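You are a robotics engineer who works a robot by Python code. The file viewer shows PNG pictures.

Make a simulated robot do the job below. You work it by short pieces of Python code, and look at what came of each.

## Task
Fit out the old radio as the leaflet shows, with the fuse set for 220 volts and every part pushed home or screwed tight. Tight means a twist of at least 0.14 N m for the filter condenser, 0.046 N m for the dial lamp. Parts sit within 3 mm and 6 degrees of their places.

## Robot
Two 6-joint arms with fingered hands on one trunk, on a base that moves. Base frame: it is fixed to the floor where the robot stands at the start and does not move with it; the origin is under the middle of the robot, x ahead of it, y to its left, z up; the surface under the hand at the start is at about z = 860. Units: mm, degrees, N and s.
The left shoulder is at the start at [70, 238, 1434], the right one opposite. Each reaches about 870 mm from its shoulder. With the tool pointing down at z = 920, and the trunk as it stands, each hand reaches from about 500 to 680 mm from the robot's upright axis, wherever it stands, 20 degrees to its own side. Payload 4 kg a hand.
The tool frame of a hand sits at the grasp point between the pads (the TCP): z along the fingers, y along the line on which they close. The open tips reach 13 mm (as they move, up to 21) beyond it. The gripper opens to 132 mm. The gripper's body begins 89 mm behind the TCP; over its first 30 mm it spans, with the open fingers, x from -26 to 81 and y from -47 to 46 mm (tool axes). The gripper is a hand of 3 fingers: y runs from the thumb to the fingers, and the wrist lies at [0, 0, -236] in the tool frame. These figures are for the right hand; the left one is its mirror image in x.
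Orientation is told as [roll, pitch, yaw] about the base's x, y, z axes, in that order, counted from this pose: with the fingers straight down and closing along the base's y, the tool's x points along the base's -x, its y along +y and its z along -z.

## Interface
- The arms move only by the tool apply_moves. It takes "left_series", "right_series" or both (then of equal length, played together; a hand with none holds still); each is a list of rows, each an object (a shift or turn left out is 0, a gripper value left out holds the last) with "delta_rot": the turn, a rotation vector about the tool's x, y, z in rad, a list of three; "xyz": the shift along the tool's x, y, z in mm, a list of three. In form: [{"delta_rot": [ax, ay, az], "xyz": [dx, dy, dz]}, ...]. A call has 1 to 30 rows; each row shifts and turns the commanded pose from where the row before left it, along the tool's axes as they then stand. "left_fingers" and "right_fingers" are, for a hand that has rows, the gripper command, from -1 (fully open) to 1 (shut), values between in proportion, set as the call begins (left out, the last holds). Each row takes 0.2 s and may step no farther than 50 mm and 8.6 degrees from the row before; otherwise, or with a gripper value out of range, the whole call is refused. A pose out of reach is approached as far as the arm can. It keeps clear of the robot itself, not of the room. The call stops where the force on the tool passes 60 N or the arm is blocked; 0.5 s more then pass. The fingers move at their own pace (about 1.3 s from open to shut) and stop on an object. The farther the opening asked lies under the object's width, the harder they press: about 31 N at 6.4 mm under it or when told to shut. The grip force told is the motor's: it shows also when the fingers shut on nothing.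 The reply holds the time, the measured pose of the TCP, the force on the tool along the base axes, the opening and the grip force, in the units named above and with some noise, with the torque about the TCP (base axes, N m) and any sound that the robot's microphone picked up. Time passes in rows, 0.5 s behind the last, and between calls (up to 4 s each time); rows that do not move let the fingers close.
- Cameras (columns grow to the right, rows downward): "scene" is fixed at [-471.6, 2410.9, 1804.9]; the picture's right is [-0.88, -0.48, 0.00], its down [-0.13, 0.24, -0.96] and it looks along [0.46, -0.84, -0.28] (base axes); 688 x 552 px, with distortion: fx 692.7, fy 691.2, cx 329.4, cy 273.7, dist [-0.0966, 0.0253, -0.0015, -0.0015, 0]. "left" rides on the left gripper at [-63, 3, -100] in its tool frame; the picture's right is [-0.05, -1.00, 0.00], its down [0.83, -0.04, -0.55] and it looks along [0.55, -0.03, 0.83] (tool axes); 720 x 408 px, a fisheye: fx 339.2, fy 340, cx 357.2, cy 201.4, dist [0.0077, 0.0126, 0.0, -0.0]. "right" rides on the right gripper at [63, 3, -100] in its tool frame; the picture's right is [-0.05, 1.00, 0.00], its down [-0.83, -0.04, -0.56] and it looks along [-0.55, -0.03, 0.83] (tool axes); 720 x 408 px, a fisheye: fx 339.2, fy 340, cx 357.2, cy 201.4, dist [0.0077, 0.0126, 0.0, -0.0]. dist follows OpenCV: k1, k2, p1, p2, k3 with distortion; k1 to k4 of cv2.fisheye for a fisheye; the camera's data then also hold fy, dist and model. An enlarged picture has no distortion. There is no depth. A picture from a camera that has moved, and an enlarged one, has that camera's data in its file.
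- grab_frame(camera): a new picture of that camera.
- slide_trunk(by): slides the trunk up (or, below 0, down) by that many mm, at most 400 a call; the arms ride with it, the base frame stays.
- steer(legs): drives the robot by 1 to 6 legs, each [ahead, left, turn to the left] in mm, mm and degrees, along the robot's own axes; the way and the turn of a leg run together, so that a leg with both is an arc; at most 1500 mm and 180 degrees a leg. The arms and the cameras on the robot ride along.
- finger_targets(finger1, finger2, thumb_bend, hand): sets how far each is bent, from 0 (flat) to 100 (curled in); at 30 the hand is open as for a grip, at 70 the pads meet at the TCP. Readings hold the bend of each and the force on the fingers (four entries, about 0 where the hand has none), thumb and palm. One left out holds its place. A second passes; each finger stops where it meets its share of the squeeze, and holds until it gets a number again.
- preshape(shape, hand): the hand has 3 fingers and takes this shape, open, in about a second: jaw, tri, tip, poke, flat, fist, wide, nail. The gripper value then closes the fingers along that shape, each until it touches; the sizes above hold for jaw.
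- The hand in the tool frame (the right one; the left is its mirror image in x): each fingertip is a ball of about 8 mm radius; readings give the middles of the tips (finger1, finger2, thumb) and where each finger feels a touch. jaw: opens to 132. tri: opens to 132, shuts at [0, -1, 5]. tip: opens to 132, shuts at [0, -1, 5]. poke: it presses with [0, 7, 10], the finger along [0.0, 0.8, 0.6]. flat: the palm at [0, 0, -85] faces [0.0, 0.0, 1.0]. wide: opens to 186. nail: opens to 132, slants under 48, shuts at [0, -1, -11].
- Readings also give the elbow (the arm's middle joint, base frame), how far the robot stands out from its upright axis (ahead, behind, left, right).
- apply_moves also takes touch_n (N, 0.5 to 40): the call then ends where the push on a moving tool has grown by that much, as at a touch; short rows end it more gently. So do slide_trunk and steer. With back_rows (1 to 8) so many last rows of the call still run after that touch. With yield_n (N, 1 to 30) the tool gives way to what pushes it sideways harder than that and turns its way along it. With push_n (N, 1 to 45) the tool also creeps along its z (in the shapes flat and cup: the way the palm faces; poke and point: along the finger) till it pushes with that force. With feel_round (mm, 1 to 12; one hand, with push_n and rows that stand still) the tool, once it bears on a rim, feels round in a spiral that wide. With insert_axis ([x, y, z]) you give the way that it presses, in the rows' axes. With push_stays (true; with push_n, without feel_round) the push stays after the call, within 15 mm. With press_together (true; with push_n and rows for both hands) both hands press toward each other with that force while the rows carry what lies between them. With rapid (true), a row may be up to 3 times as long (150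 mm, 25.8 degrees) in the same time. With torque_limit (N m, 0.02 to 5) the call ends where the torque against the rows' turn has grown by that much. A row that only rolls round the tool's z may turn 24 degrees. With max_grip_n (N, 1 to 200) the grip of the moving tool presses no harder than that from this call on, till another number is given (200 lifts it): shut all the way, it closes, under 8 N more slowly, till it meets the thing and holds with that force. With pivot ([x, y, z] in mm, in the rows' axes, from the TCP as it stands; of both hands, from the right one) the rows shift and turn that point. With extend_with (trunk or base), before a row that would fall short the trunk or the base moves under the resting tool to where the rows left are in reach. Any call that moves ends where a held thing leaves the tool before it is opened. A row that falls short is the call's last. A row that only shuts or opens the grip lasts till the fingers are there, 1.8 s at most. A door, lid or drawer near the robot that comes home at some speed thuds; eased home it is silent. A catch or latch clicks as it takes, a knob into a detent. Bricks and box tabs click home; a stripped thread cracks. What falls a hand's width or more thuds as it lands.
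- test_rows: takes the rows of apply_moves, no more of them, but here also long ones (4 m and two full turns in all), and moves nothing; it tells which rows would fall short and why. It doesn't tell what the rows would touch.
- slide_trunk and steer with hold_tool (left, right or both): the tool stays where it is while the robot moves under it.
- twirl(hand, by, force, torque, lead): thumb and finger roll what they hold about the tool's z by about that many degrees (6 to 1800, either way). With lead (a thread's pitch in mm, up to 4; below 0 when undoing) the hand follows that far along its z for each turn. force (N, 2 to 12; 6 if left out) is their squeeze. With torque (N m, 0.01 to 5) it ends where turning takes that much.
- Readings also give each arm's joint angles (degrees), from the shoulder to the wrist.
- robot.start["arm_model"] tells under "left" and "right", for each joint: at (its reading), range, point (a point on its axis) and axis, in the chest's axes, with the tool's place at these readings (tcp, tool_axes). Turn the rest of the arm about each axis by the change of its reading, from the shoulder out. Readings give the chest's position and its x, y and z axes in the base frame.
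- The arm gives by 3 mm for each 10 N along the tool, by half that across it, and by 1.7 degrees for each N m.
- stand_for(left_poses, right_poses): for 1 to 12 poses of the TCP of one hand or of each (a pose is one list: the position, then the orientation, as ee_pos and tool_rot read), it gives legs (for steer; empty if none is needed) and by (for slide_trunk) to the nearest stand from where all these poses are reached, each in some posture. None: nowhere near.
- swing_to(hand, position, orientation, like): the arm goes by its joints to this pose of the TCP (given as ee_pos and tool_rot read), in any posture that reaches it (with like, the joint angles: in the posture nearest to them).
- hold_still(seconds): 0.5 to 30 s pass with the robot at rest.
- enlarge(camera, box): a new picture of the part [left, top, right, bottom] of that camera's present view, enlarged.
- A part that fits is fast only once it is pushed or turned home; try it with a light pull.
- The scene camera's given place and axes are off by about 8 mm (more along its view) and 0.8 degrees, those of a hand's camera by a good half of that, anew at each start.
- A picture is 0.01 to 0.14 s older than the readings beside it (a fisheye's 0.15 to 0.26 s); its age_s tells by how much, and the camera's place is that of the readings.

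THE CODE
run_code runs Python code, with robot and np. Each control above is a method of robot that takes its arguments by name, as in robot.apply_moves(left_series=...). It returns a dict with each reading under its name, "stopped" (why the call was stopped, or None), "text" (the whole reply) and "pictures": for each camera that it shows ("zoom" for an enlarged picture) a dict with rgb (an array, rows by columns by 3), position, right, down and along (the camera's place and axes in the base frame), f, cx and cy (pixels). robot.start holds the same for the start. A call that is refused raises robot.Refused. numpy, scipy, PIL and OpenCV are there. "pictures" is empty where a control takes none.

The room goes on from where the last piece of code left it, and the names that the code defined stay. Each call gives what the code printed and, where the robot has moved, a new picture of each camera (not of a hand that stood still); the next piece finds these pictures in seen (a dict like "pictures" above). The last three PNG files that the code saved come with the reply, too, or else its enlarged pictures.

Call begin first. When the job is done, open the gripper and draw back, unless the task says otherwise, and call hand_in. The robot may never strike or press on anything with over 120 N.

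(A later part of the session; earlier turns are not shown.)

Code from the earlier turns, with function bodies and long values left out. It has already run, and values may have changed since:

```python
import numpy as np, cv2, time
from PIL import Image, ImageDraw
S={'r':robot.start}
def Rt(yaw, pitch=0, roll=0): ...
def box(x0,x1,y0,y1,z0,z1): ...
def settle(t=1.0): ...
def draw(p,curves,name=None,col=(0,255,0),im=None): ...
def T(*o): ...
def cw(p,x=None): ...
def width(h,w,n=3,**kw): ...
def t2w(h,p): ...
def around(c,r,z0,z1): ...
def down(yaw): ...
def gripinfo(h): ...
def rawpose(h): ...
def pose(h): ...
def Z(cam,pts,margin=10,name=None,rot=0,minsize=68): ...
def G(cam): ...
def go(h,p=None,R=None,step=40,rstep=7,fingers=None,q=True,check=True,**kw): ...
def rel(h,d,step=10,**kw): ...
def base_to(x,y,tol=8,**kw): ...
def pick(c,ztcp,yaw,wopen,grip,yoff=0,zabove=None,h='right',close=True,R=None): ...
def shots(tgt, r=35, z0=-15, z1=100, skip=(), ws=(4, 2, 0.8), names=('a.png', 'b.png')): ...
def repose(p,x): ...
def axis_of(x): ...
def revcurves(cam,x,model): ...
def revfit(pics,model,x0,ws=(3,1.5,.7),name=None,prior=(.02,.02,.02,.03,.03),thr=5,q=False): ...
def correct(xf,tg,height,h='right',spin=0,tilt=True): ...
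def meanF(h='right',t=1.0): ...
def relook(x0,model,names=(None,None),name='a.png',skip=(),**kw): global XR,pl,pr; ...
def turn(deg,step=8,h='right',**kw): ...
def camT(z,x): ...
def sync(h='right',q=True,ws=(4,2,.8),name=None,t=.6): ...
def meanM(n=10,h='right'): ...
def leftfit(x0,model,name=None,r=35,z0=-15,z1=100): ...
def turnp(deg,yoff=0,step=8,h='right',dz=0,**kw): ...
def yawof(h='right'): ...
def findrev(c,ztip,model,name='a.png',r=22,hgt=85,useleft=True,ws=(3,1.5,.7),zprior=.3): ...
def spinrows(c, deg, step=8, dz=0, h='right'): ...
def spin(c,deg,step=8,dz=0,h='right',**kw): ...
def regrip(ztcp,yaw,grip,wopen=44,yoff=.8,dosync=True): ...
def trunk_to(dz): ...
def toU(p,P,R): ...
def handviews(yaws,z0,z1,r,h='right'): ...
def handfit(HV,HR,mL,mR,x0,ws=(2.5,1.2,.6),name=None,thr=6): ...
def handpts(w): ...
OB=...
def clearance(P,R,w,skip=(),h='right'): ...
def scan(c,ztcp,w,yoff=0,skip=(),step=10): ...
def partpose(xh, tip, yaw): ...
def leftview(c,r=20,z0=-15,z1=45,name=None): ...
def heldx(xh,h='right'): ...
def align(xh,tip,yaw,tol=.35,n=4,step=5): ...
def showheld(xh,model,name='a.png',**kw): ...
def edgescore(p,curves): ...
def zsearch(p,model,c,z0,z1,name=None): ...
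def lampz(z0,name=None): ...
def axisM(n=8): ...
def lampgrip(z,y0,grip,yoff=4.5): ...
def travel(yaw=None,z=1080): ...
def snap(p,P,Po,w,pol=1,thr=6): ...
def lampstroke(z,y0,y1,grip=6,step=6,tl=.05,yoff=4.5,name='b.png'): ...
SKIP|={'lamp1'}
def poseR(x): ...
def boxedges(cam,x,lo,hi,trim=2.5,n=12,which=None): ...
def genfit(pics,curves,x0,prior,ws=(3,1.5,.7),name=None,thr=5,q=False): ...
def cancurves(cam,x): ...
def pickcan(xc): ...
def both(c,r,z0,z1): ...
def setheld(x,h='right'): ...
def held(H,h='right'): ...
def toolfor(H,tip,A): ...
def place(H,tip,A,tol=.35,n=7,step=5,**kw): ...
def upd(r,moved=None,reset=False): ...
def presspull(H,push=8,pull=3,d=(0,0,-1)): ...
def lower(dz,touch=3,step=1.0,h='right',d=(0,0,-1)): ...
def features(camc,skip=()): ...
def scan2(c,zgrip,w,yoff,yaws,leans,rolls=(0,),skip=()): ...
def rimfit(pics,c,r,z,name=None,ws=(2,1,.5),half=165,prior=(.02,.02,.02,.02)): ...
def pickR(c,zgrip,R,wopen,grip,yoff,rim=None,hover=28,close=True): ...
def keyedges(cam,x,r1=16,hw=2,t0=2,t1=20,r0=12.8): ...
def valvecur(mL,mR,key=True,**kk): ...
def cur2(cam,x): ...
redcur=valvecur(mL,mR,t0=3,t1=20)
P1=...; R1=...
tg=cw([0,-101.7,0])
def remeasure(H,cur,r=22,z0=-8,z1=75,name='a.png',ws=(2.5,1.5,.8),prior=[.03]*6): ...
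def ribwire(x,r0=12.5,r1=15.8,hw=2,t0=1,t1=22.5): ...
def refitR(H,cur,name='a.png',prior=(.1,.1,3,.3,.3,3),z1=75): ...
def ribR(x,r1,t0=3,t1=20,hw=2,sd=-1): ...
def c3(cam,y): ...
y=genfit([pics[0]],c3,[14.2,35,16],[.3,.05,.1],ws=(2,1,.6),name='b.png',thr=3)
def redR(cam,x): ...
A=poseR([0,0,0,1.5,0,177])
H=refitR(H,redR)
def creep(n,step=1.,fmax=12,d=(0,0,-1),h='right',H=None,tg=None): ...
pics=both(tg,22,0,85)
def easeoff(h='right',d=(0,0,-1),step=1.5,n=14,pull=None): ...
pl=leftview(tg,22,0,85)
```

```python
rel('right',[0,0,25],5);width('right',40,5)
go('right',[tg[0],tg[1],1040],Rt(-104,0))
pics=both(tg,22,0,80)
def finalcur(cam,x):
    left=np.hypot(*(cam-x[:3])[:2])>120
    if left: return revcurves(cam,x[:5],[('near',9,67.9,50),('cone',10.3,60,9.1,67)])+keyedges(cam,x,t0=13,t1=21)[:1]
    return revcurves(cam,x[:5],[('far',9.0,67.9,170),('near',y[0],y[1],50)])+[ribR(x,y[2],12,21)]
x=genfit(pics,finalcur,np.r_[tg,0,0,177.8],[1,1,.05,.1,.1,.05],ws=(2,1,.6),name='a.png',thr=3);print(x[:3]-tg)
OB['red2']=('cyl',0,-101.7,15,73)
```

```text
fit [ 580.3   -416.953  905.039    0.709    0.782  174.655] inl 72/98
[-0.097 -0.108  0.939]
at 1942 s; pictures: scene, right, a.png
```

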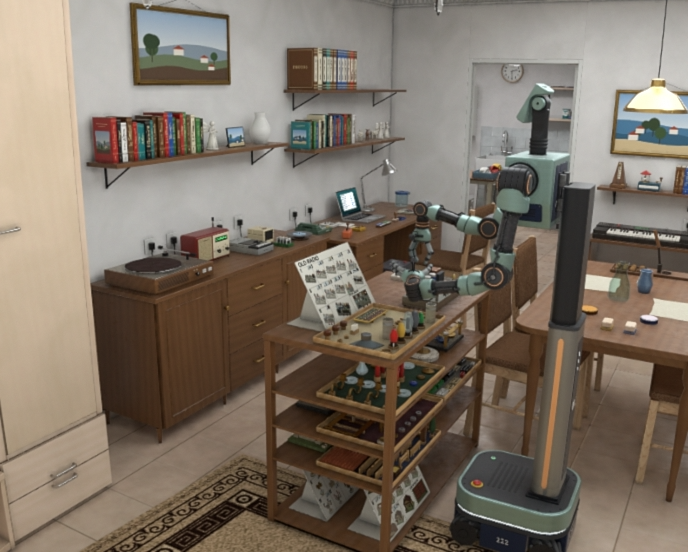

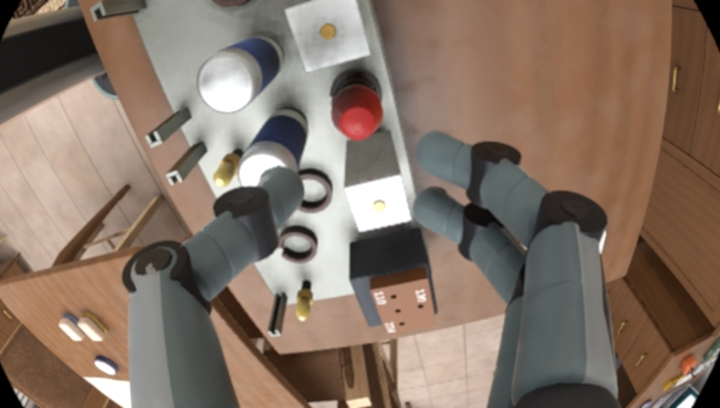

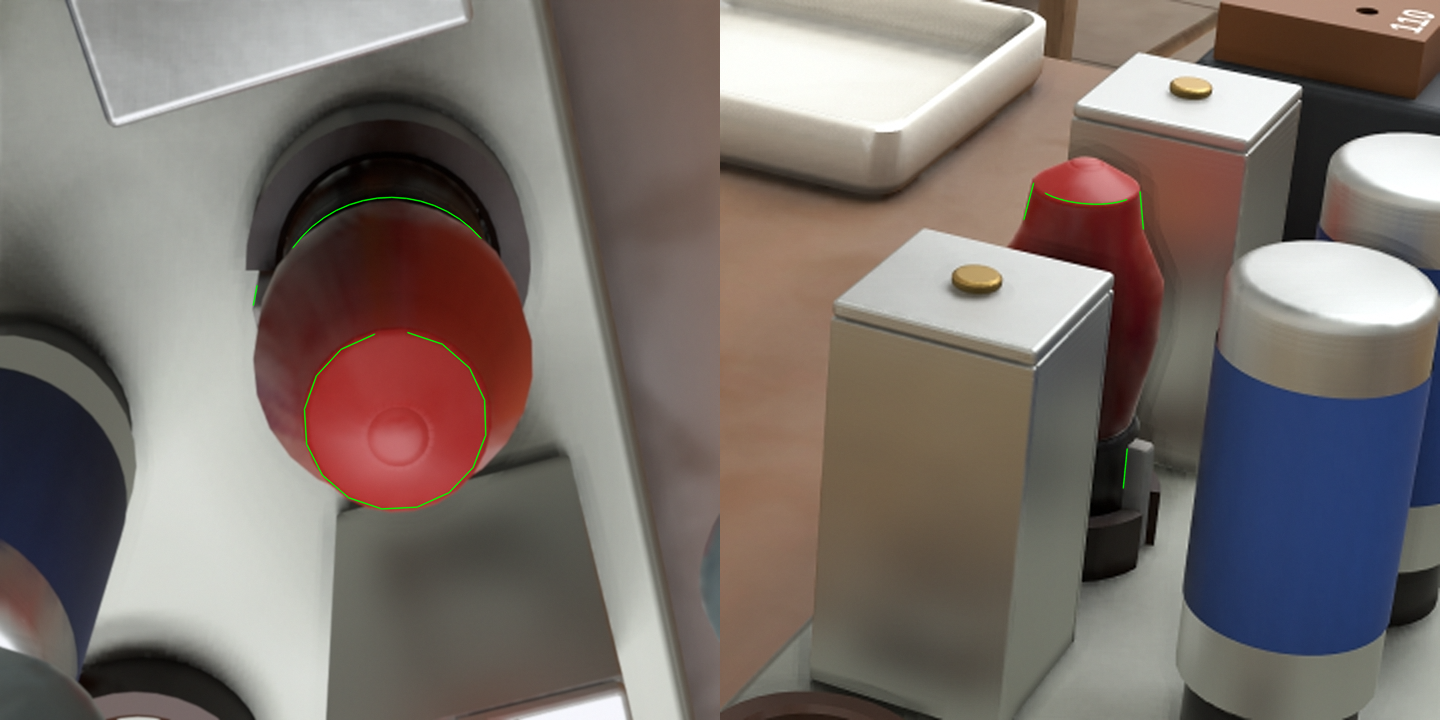

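```python
SKIP.add('red2') if isinstance(SKIP,set) else print(type(SKIP))
go('right',[tg[0]-15,tg[1],1085],Rt(-104,0));travel(-110,1085)
base_to(-59,500)
go('right',[470,200,1060],down(-146));settle(.7)
p=Z('right',around([442.9,199.6],30,866,940),0,'a.png')
x=rimfit([p],[442.9,199.6],9,934,'b.png',prior=(.02,.02,1,3))
pl=Z('left',box(410,520,-170,220,866,970),0,'c.png')
```

```text
base [-62.0, 497.9, 0.2]
fit [443.182 199.409 933.994   8.984] inl 13/15
at 1952 s; pictures: scene, right, left, a.png, b.png, c.png
```

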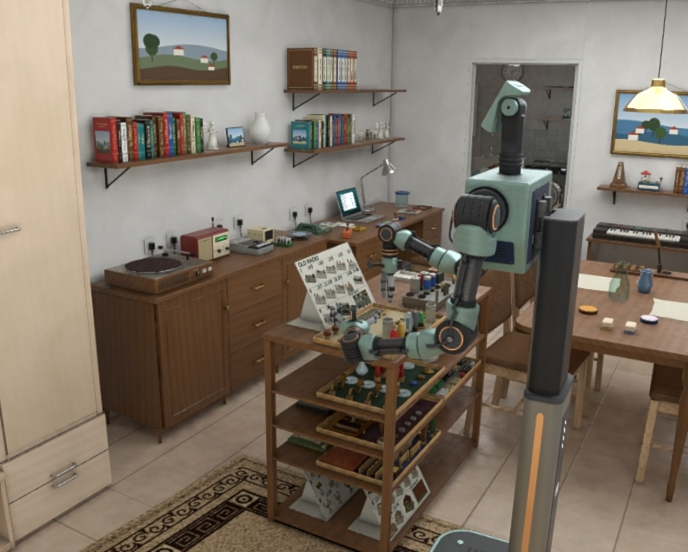

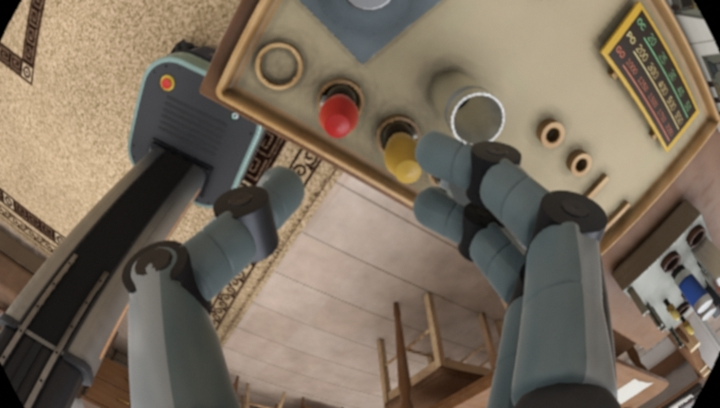

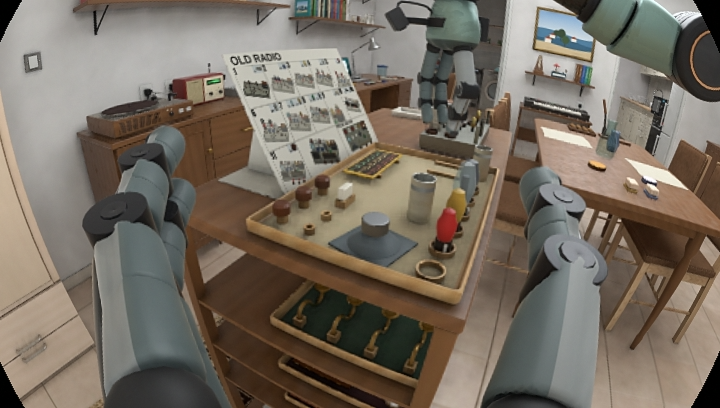

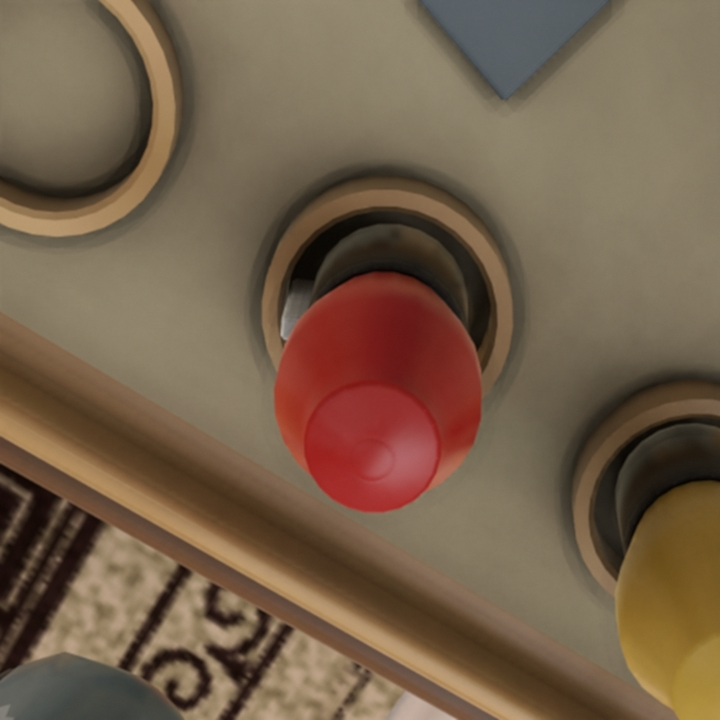

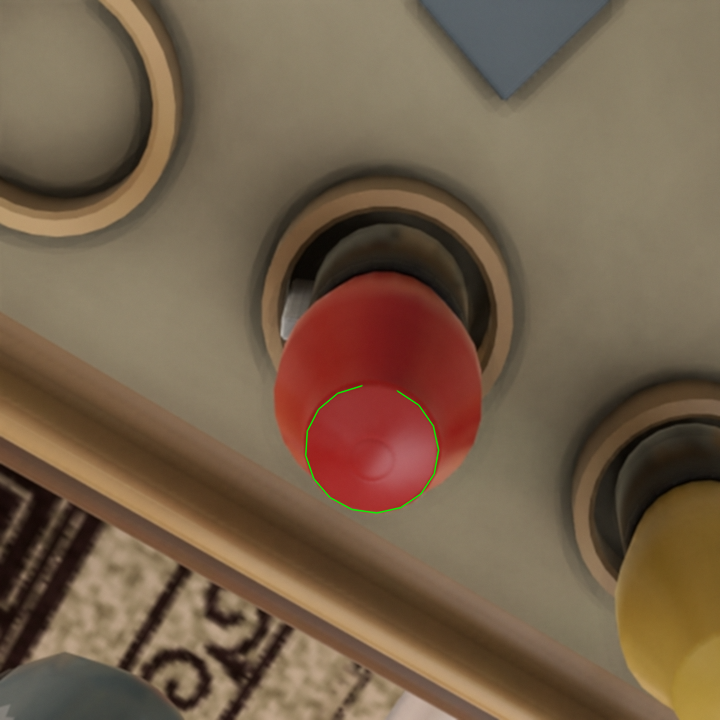

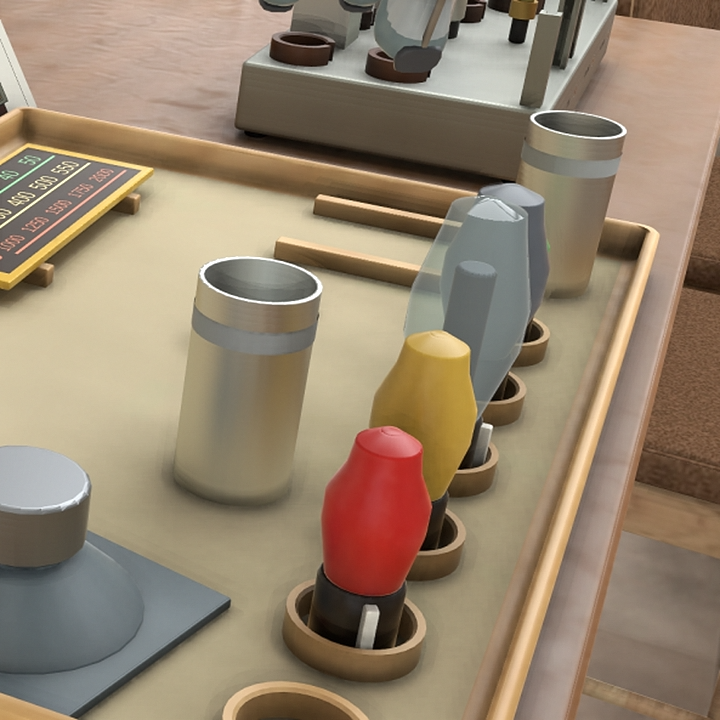

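```python
pickR([443.2,199.4],929,down(-146),28,12,2.2,rim=(9,934))
P,R=pose('right')
r=rel('right',[0,0,20],2.5);gripinfo('right');print(meanF())
r=rel('right',[0,0,100],10);gripinfo('right');settle(.5)
pl=Z('left',t2w('right',box(-25,25,-25,25,-15,85)),0,'a.png')
```

```text
fit [443.574 200.373 934.024   9.038] inl 14/14
shift [0.374 0.973]
fit [442.766 199.87  934.021   9.025] inl 11/12
shift [-0.808 -0.503]
w 12.2 g 8.4 ff [4.9, 4.5, 0.0, 0.0, 7.4, 0.0] tips [[12.4, 14.7, 4.9], [-11.5, 15.5, 5.2], [0.1, -14.5, 4.5]]
[ 0.45 -0.86  1.26]
w 12.1 g 8.2 ff [3.3, 4.2, 0.0, 0.0, 7.3, 0.1] tips [[11.5, 14.5, 5.1], [-11.5, 15.5, 5.2], [0.1, -14.5, 4.5]]
[ 0.05  0.2  -0.65]
w 12.5 g 8.4 ff [3.8, 4.1, 0.1, 0.1, 7.1, 0.0] tips [[11.5, 14.5, 5.1], [-11.5, 15.5, 5.2], [0.1, -14.5, 4.5]]
at 1970 s; pictures: scene, right, b.png, a.png
```

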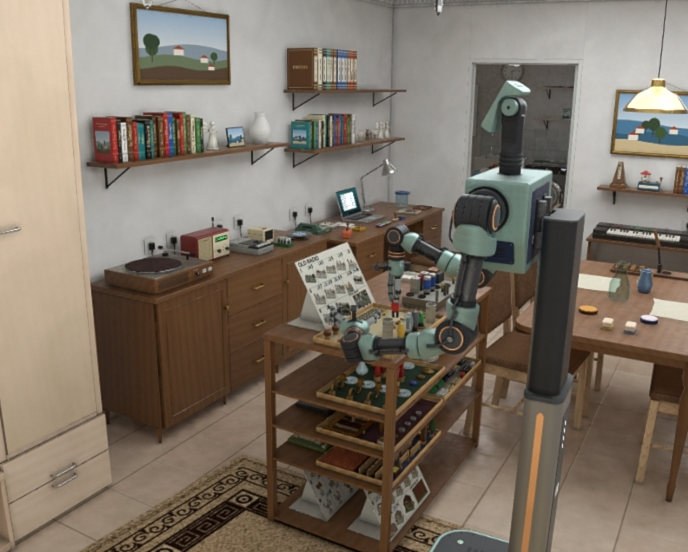

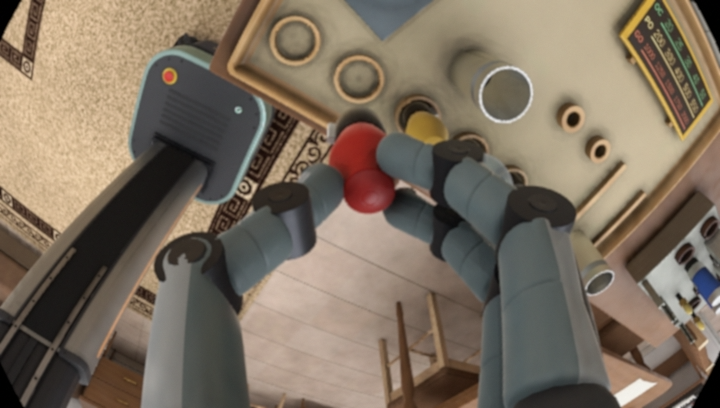

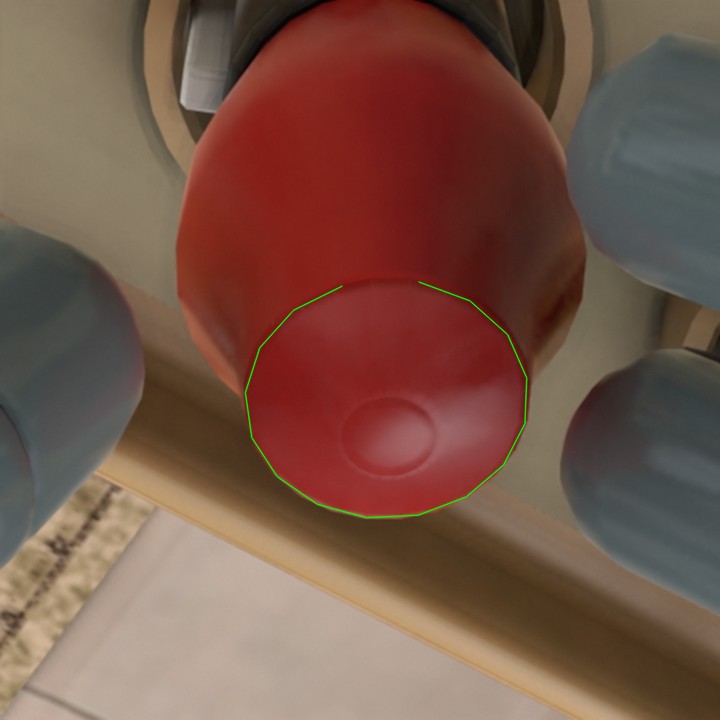

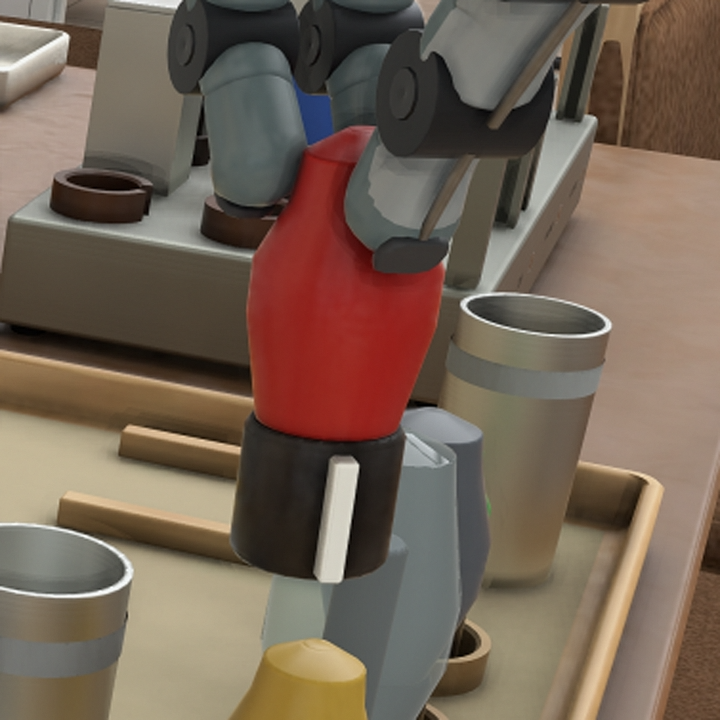

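```python
P,R=pose('right');pr=Z('right',t2w('right',box(-20,20,-20,20,-10,70)),0)
x=genfit([pr,pl],redcur,np.r_[P+R@[0,2.2,68.5],0,0,113],[.05,.05,.05,.05,.05,.01],ws=(4,2.5,1.5,.8),name='b.png')
H=setheld(x);print(H[0],'key-yaw',x[5]-yawof())
keyrel=x[5]-yawof()
go('right',[P[0]+20,P[1],1085],down(-146));travel(177.8-keyrel,1085);gripinfo('right')
base_to(0,-25)
tg=cw([0,0,0]);A=poseR([0,0,0,0,0,177.8])
sync();P1,R1=toolfor(H,tg+[0,0,90],A);go('right',P1,R1)
H,pics=remeasure(H,redcur,ws=(4,2.5,1.5,.8),prior=[.03]*5+[.2]);print(held(H)[:3]-tg,held(H)[3:]);gripinfo('right')
```

```text
fit [440.196 199.861 986.163   3.626  -0.747 110.208] inl 150/177
[-2.357  0.418 67.549] key-yaw 256.20057356352015
Traceback (most recent call last):
  File "code126", line 5, in <module>
    go('right',[P[0]+20,P[1],1085],down(-146));travel(177.8-keyrel,1085);gripinfo('right')
    ~~^^^^^^^^^^^^^^^^^^^^^^^^^^^^^^^^^^^^^^^^
  File "code45", line 48, in go
    if check: chk(h,rows if len(rows)<=30 else mkrows(p0,Ra,p,Rb,n=30))
              ~~~^^^^^^^^^^^^^^^^^^^^^^^^^^^^^^^^^^^^^^^^^^^^^^^^^^^^^^
  File "code20", line 8, in chk
    if not t.startswith('every row'): raise RuntimeError(t)
                                      ^^^^^^^^^^^^^^^^^^^^^
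RuntimeError: right hand would fall short: row 1 (row 1: joint 5 at its end (1 is at the shoulder); short by 7.0 mm and 0.0 degrees; no clear posture reaches the last pose from here; it does with the base 71.0 mm ahead and 71.0 to the left; it does with the tool turned by [15.0, -3.0, 0.0] degrees about the base axes; with extend_with the robot looks for a place from which the rows are in reach)
right fingertips at the last pose, as now bent (base frame): [[479.0, 196.0, 1080.0], [461.0, 181.0, 1080.0], [454.0, 213.0, 1081.0]]
at 1970 s; pictures: scene, b.png
```

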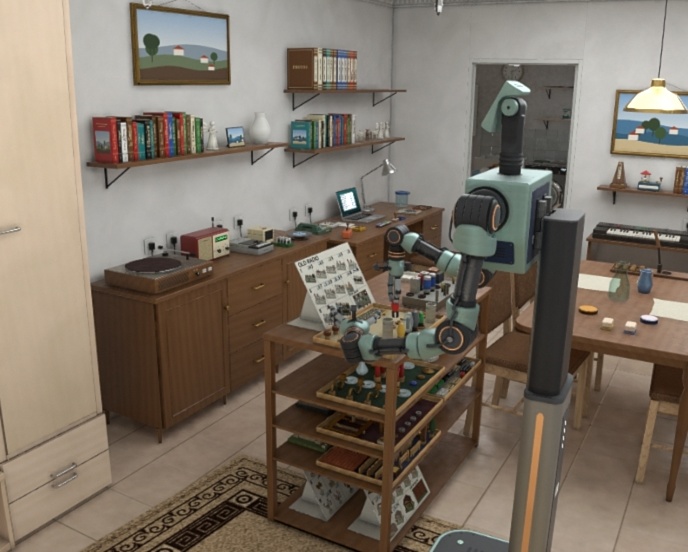

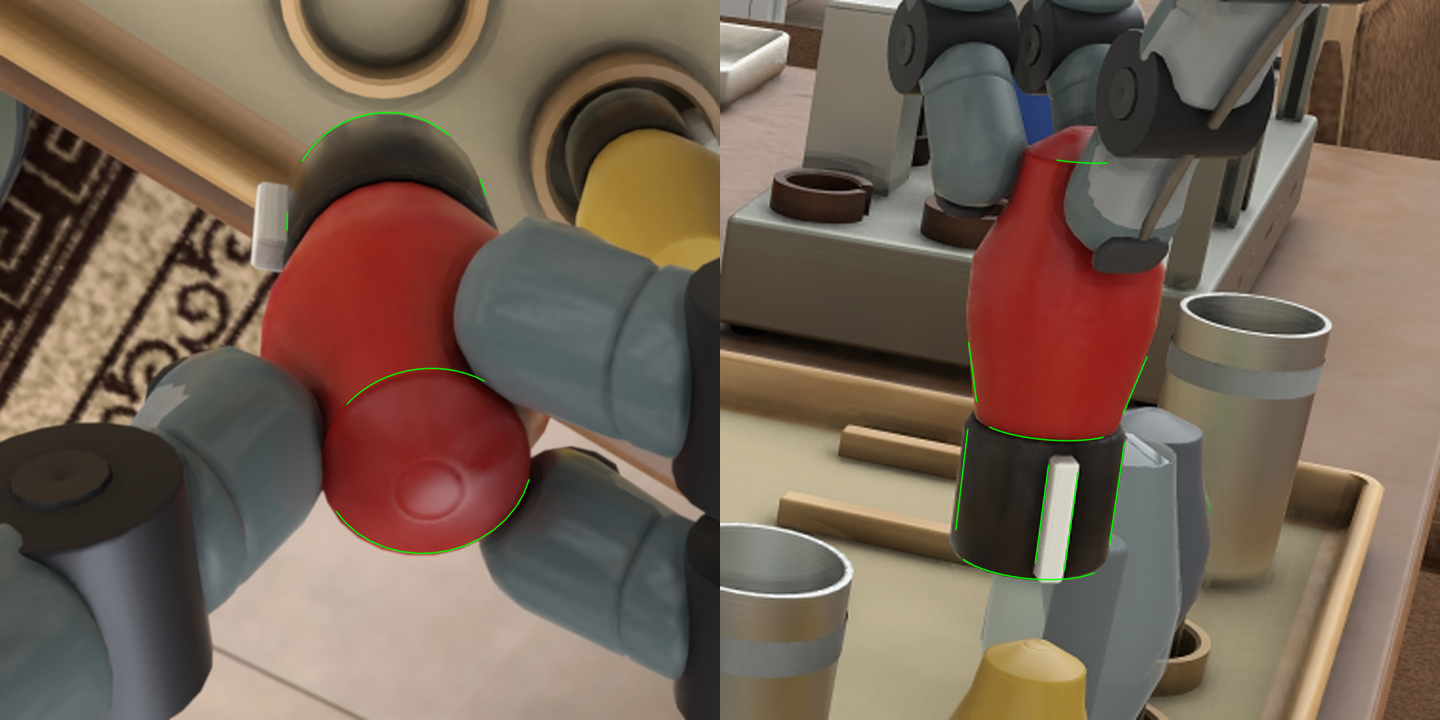

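```python
P,R=pose('right')
go('right',[495,190,P[2]],down(-146));travel(177.8-keyrel,1085);gripinfo('right')
base_to(0,-25)
tg=cw([0,0,0]);A=poseR([0,0,0,0,0,177.8])
sync();P1,R1=toolfor(H,tg+[0,0,90],A);go('right',P1,R1)
H,pics=remeasure(H,redcur,ws=(4,2.5,1.5,.8),prior=[.03]*5+[.2]);print(held(H)[:3]-tg,held(H)[3:]);gripinfo('right')
```

```text
w 12.0 g 9.1 ff [3.4, 4.8, 0.0, 0.0, 7.4, 0.1] tips [[11.5, 14.5, 5.1], [-11.5, 15.5, 5.2], [0.1, -14.5, 4.5]]
base [-6.7, -30.8, -0.7]
fit [ 582.768 -315.337  991.132    0.53    -0.221  179.496] inl 150/188
change [-0.37 -1.3  -2.6   0.62 -0.4   1.92]
[-1.508 -0.118 87.032] [  0.53   -0.221 179.496]
w 12.2 g 12.0 ff [4.5, 6.6, 0.1, 0.0, 10.1, 0.1] tips [[11.5, 14.5, 5.1], [-11.5, 15.5, 5.2], [0.1, -14.5, 4.5]]
at 1982 s; pictures: scene, right, left, a.png
```

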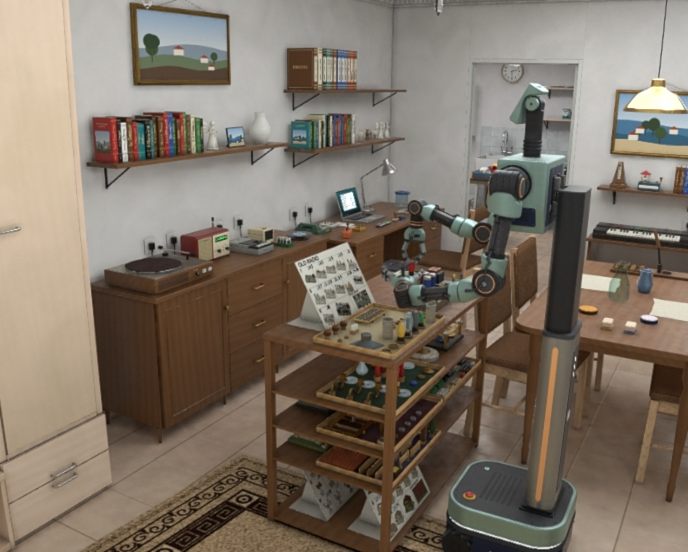

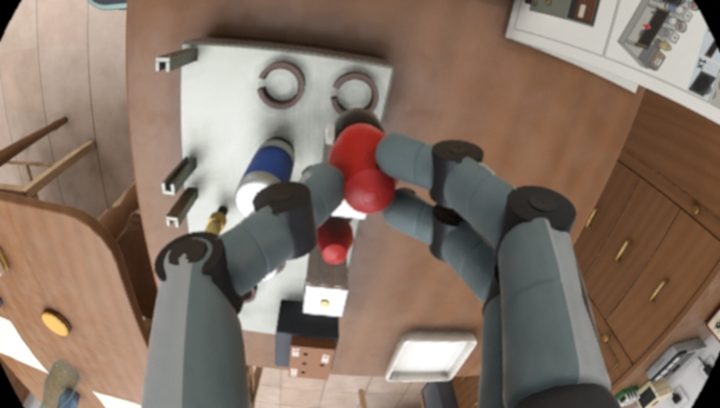

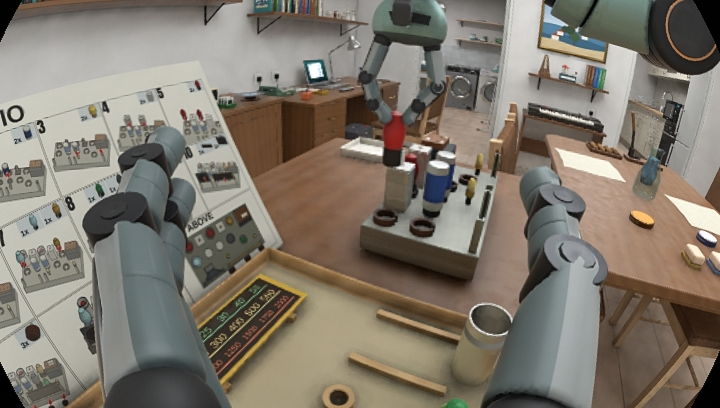

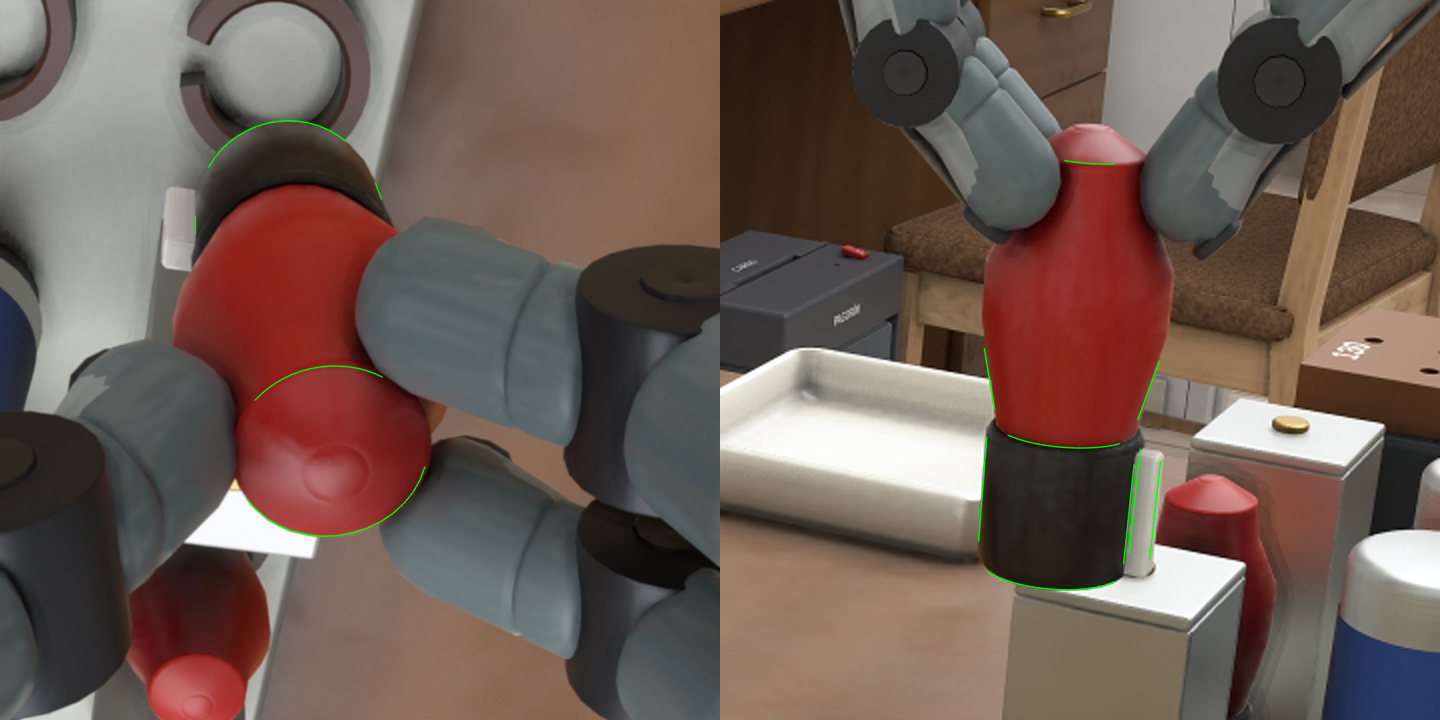

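```python
xx=held(H);xx[5]=178.3;H=setheld(xx)
P1,R1=toolfor(H,tg,A);print([clearance(P1,R1,w) for w in (12,20,30)])
place(H,tg+[0,0,35],A,tol=1,n=1,step=6,touch_n=3)
H,pics=remeasure(H,redcur,prior=[.03]*5+[2],name='b.png')
place(H,tg+[0,0,13.5],A,tol=.3,n=4,step=3,touch_n=2)
r=lower(7,2.5,.75);sync();print(held(H)[:3]-tg,meanF());gripinfo('right')
pics=both(tg,22,0,45)
Image.fromarray(np.hstack([draw(p,[P for P,Po in (redcur if i else redR)(p['position'],held(H))]) for i,p in enumerate(pics)])).save('a.png')
```

```text
[(16.6, 'coil1'), (17.5, 'coil1'), (19.2, 'coil1')]
placed [-0.145 -0.222  0.301] [  0.001  -0.172 177.738] 0
fit [ 584.122 -315.721  939.312    0.052   -0.129  177.743] inl 146/186
change [-0.08 -0.15 -0.09  0.04  0.07  0.02]
placed [ 0.291 -0.417  0.338] [  0.045  -0.134 177.737] 3
moved [-1.   1.3 -3.9] F [-0.1, -0.5, -1.1] stop stopped in row 9 (right hand): the force on the tool changed
[ 0.378 -0.038  9.668] [-0.25 -0.04 -0.36]
w 12.2 g 11.5 ff [4.6, 6.2, 0.0, 0.0, 9.8, 0.0] tips [[11.5, 14.5, 5.1], [-11.5, 15.5, 5.2], [0.1, -14.5, 4.5]]
at 1996 s; pictures: scene, right, b.png, a.png
```

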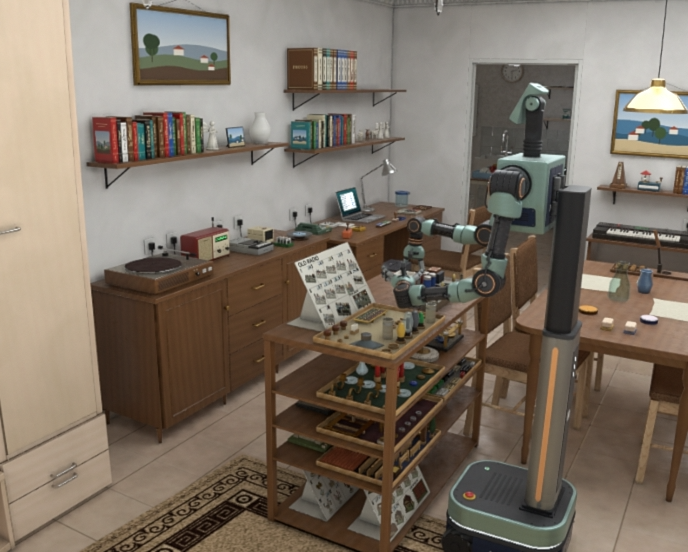

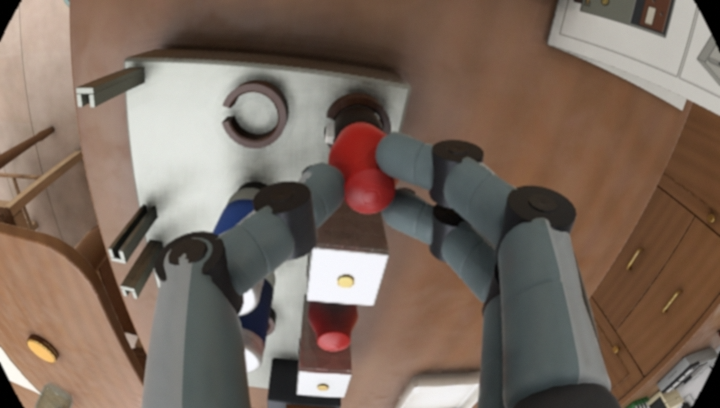

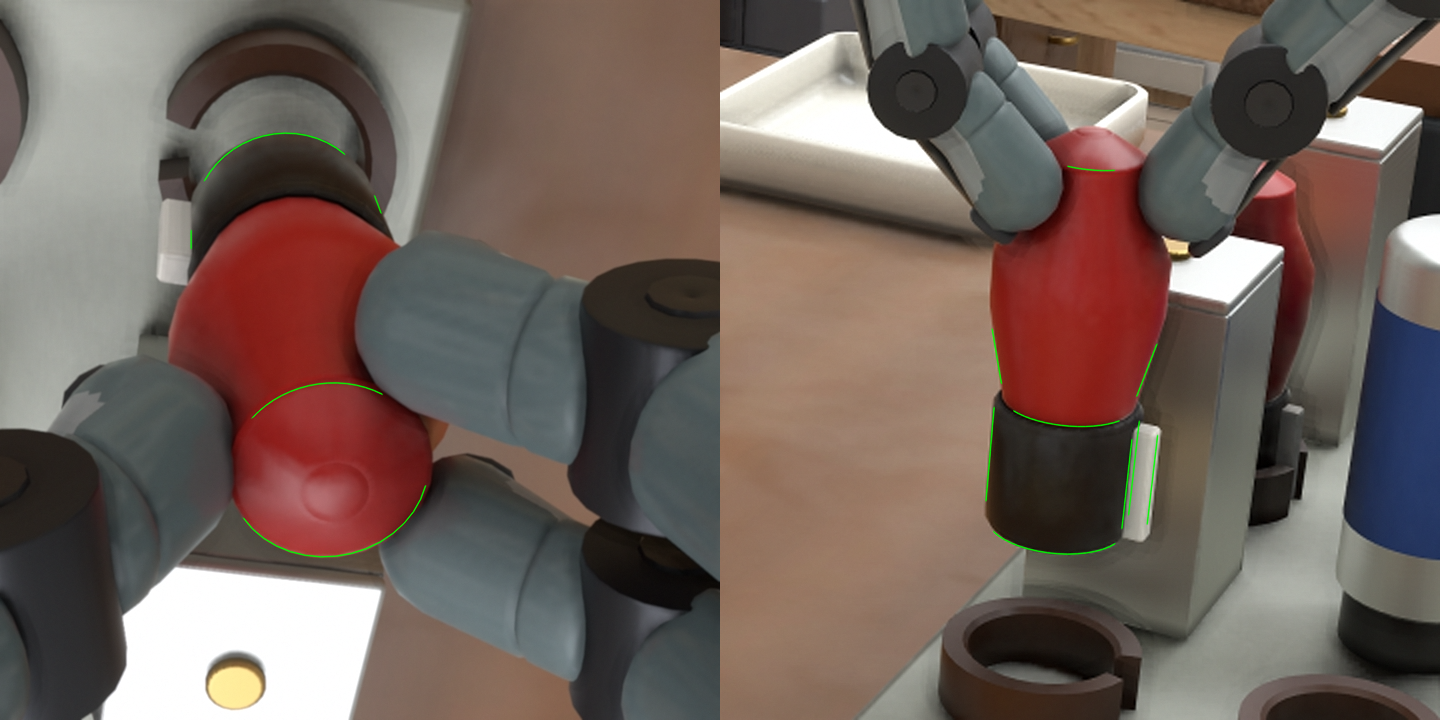

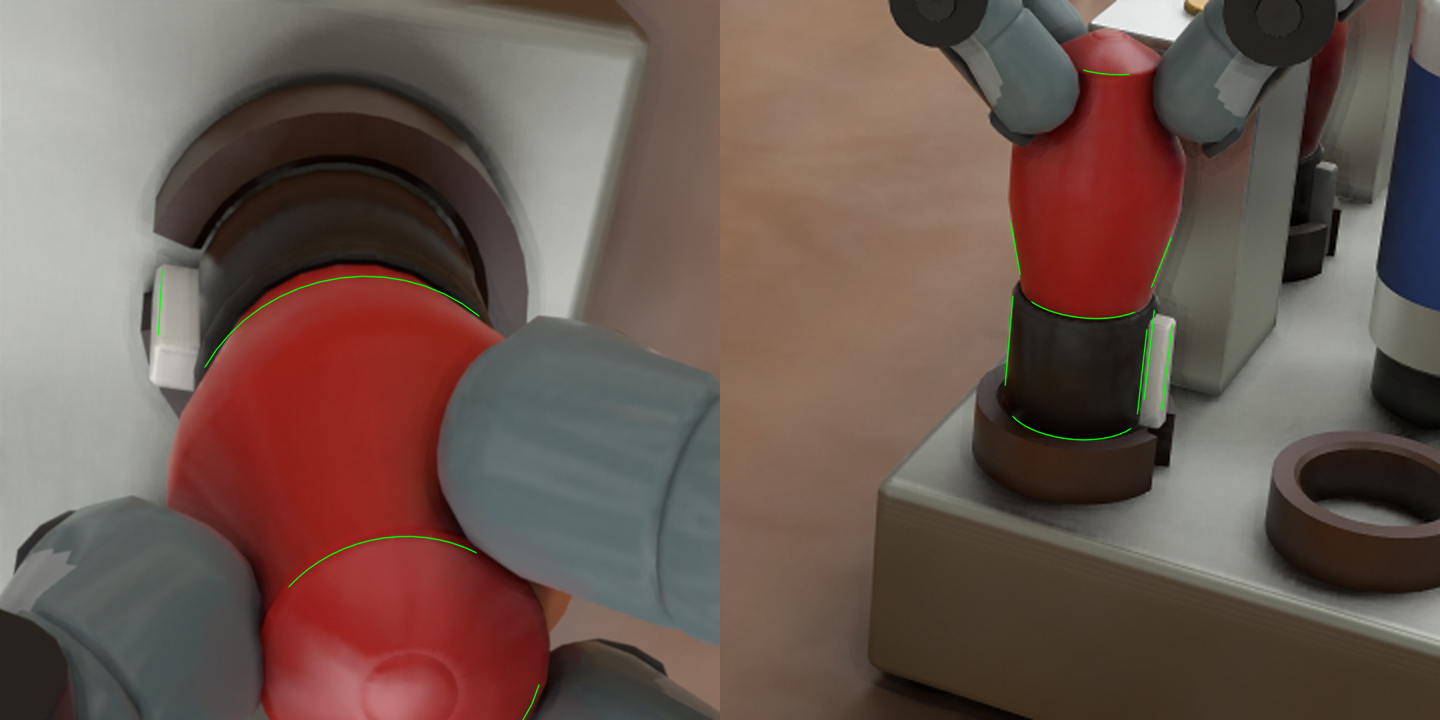

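```python
SND=[]
def creep(n,step=1.,fmax=12,d=(0,0,-1),h='right',until=None,after=1):
    d=np.array(d,float);left=None
    for i in range(n):
        r=rel(h,d*step,check=False);t=r['text'];F=meanF(t=.5);t+=S['r']['text']
        r=S['r'];print(i,F.round(1),'z',(rawpose(h)[0]@-d).round(1),'w',r[h+'_width'])
        if until and until in t and left is None: left=after
        if left is not None:
            if left==0: return True
            left-=1
        if -F@d>fmax: break
    return left is not None
creep(7,1,6);sync();print(held(H)[:3]-tg)
pics=both(tg,22,0,45)
Image.fromarray(np.hstack([draw(p,[P for P,Po in (redcur if i else redR)(p['position'],held(H))]) for i,p in enumerate(pics)])).save('a.png')
```

```text
0 [0.1 0.1 2.5] z 984.2 w 12.1
1 [0.4 0.  1.8] z 984.2 w 12.1
2 [0.5 0.6 3.3] z 983.3 w 12.1
3 [0.4 0.3 4.6] z 981.1 w 12.1
4 [0.6 0.2 4.5] z 981.1 w 12.1
5 [0.  0.4 4. ] z 980.3 w 12.2
6 [0.3 0.5 5.3] z 980.1 w 12.2
[ 0.787 -0.181  6.545]
at 2006 s; pictures: scene, right, a.png
```

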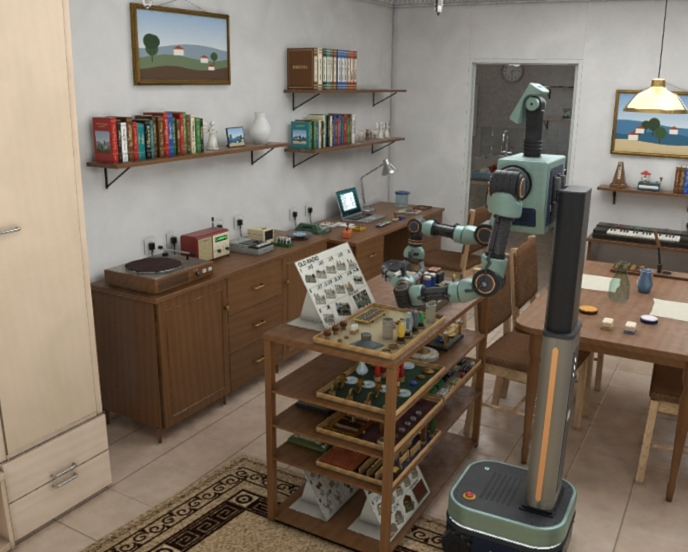

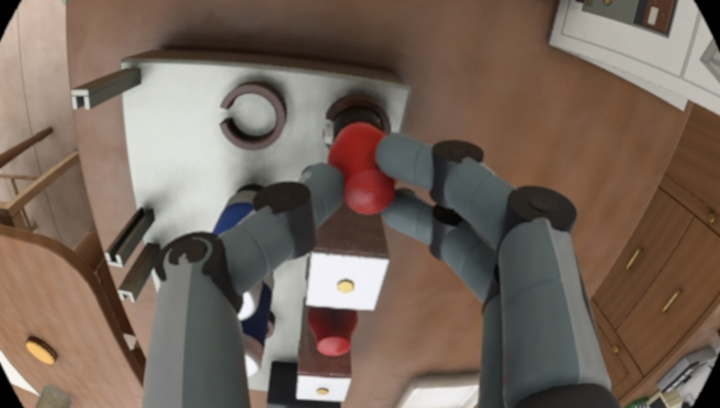

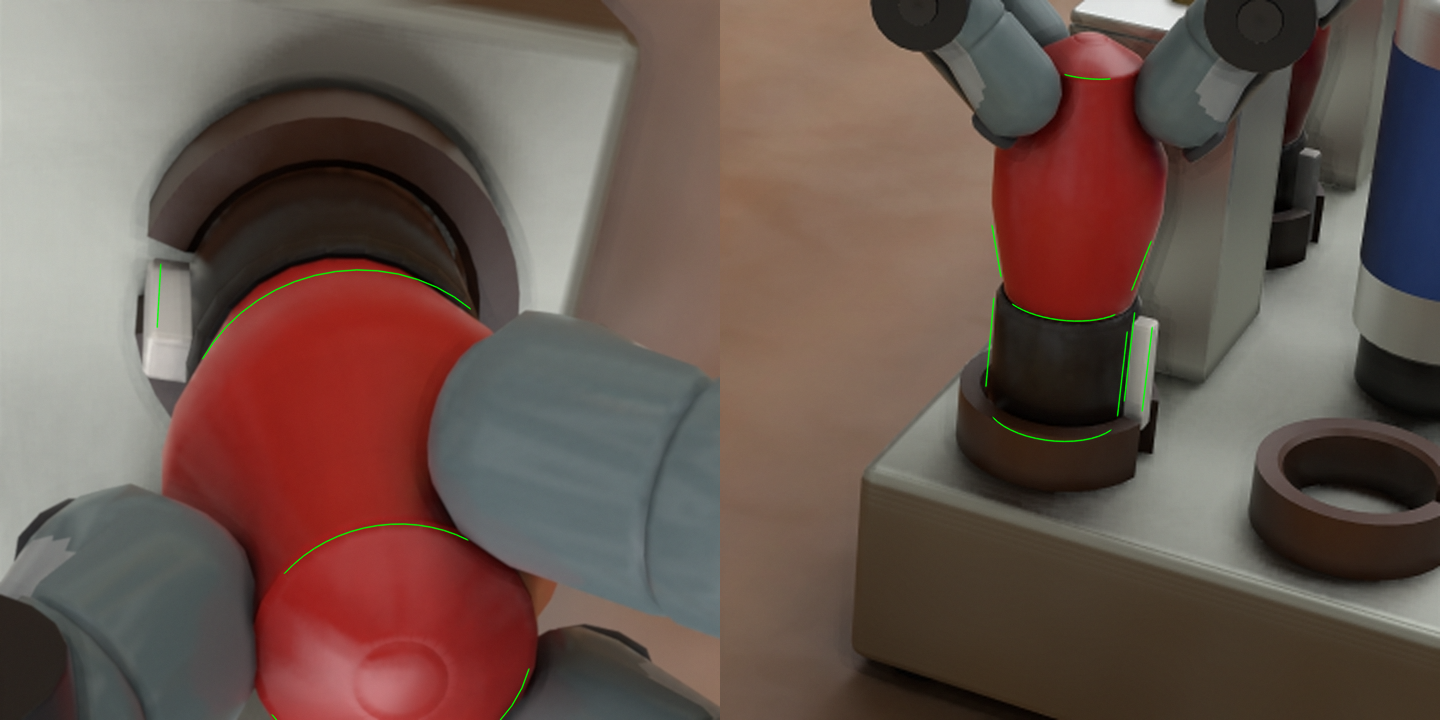

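```python
ok=creep(12,1.4,19,until='snap',after=1);sync();print(ok,held(H)[:3]-tg)
if ok:
    F=easeoff(pull=1.5,n=14);gripinfo('right');sync();print(held(H)[:3]-tg)
    width('right',30,5);rel('right',[0,0,60],8)
    pics=both(tg,22,0,80)
    x=genfit(pics,redcur,np.r_[tg,0,0,177.8],[.1,.1,.05,.1,.1,.05],ws=(2,1,.6),name='a.png',thr=3);print(x[:3]-tg)
    OB['red1']=('cyl',0,0,15,73);SKIP.add('red1')
```

```text
0 [0.3 0.5 7.5] z 979.8 w 12.5
1 [0.4 0.4 9.2] z 979.7 w 12.6
2 [ 0.5  0.2 11.3] z 978.6 w 13.2
3 [ 0.5  0.6 12.1] z 978.3 w 13.3
4 [ 0.2  0.7 14. ] z 979.6 w 13.1
5 [ 0.1  0.8 15.2] z 979.3 w 13.2
   ** t=2013.8 heard: snap
6 [-0.2  1.1 11.4] z 973.1 w 14.0
7 [-0.2  0.1 14.2] z 972.8 w 14.3
True [ 2.52  -0.491 -0.228]
eased 8 [ 0.7 -0.  -2.3]
w 13.7 g 11.7 ff [4.5, 6.8, 0.1, 0.1, 8.8, 0.0] tips [[11.9, 12.8, 4.4], [-11.9, 14.9, 5.0], [1.2, -14.6, 4.0]]
[ 0.392 -0.285  0.971]
fit [ 584.117 -315.243  904.761    0.138   -0.598  178.839] inl 118/150
[-0.159 -0.024  0.661]
at 2032 s; pictures: scene, right, a.png
```

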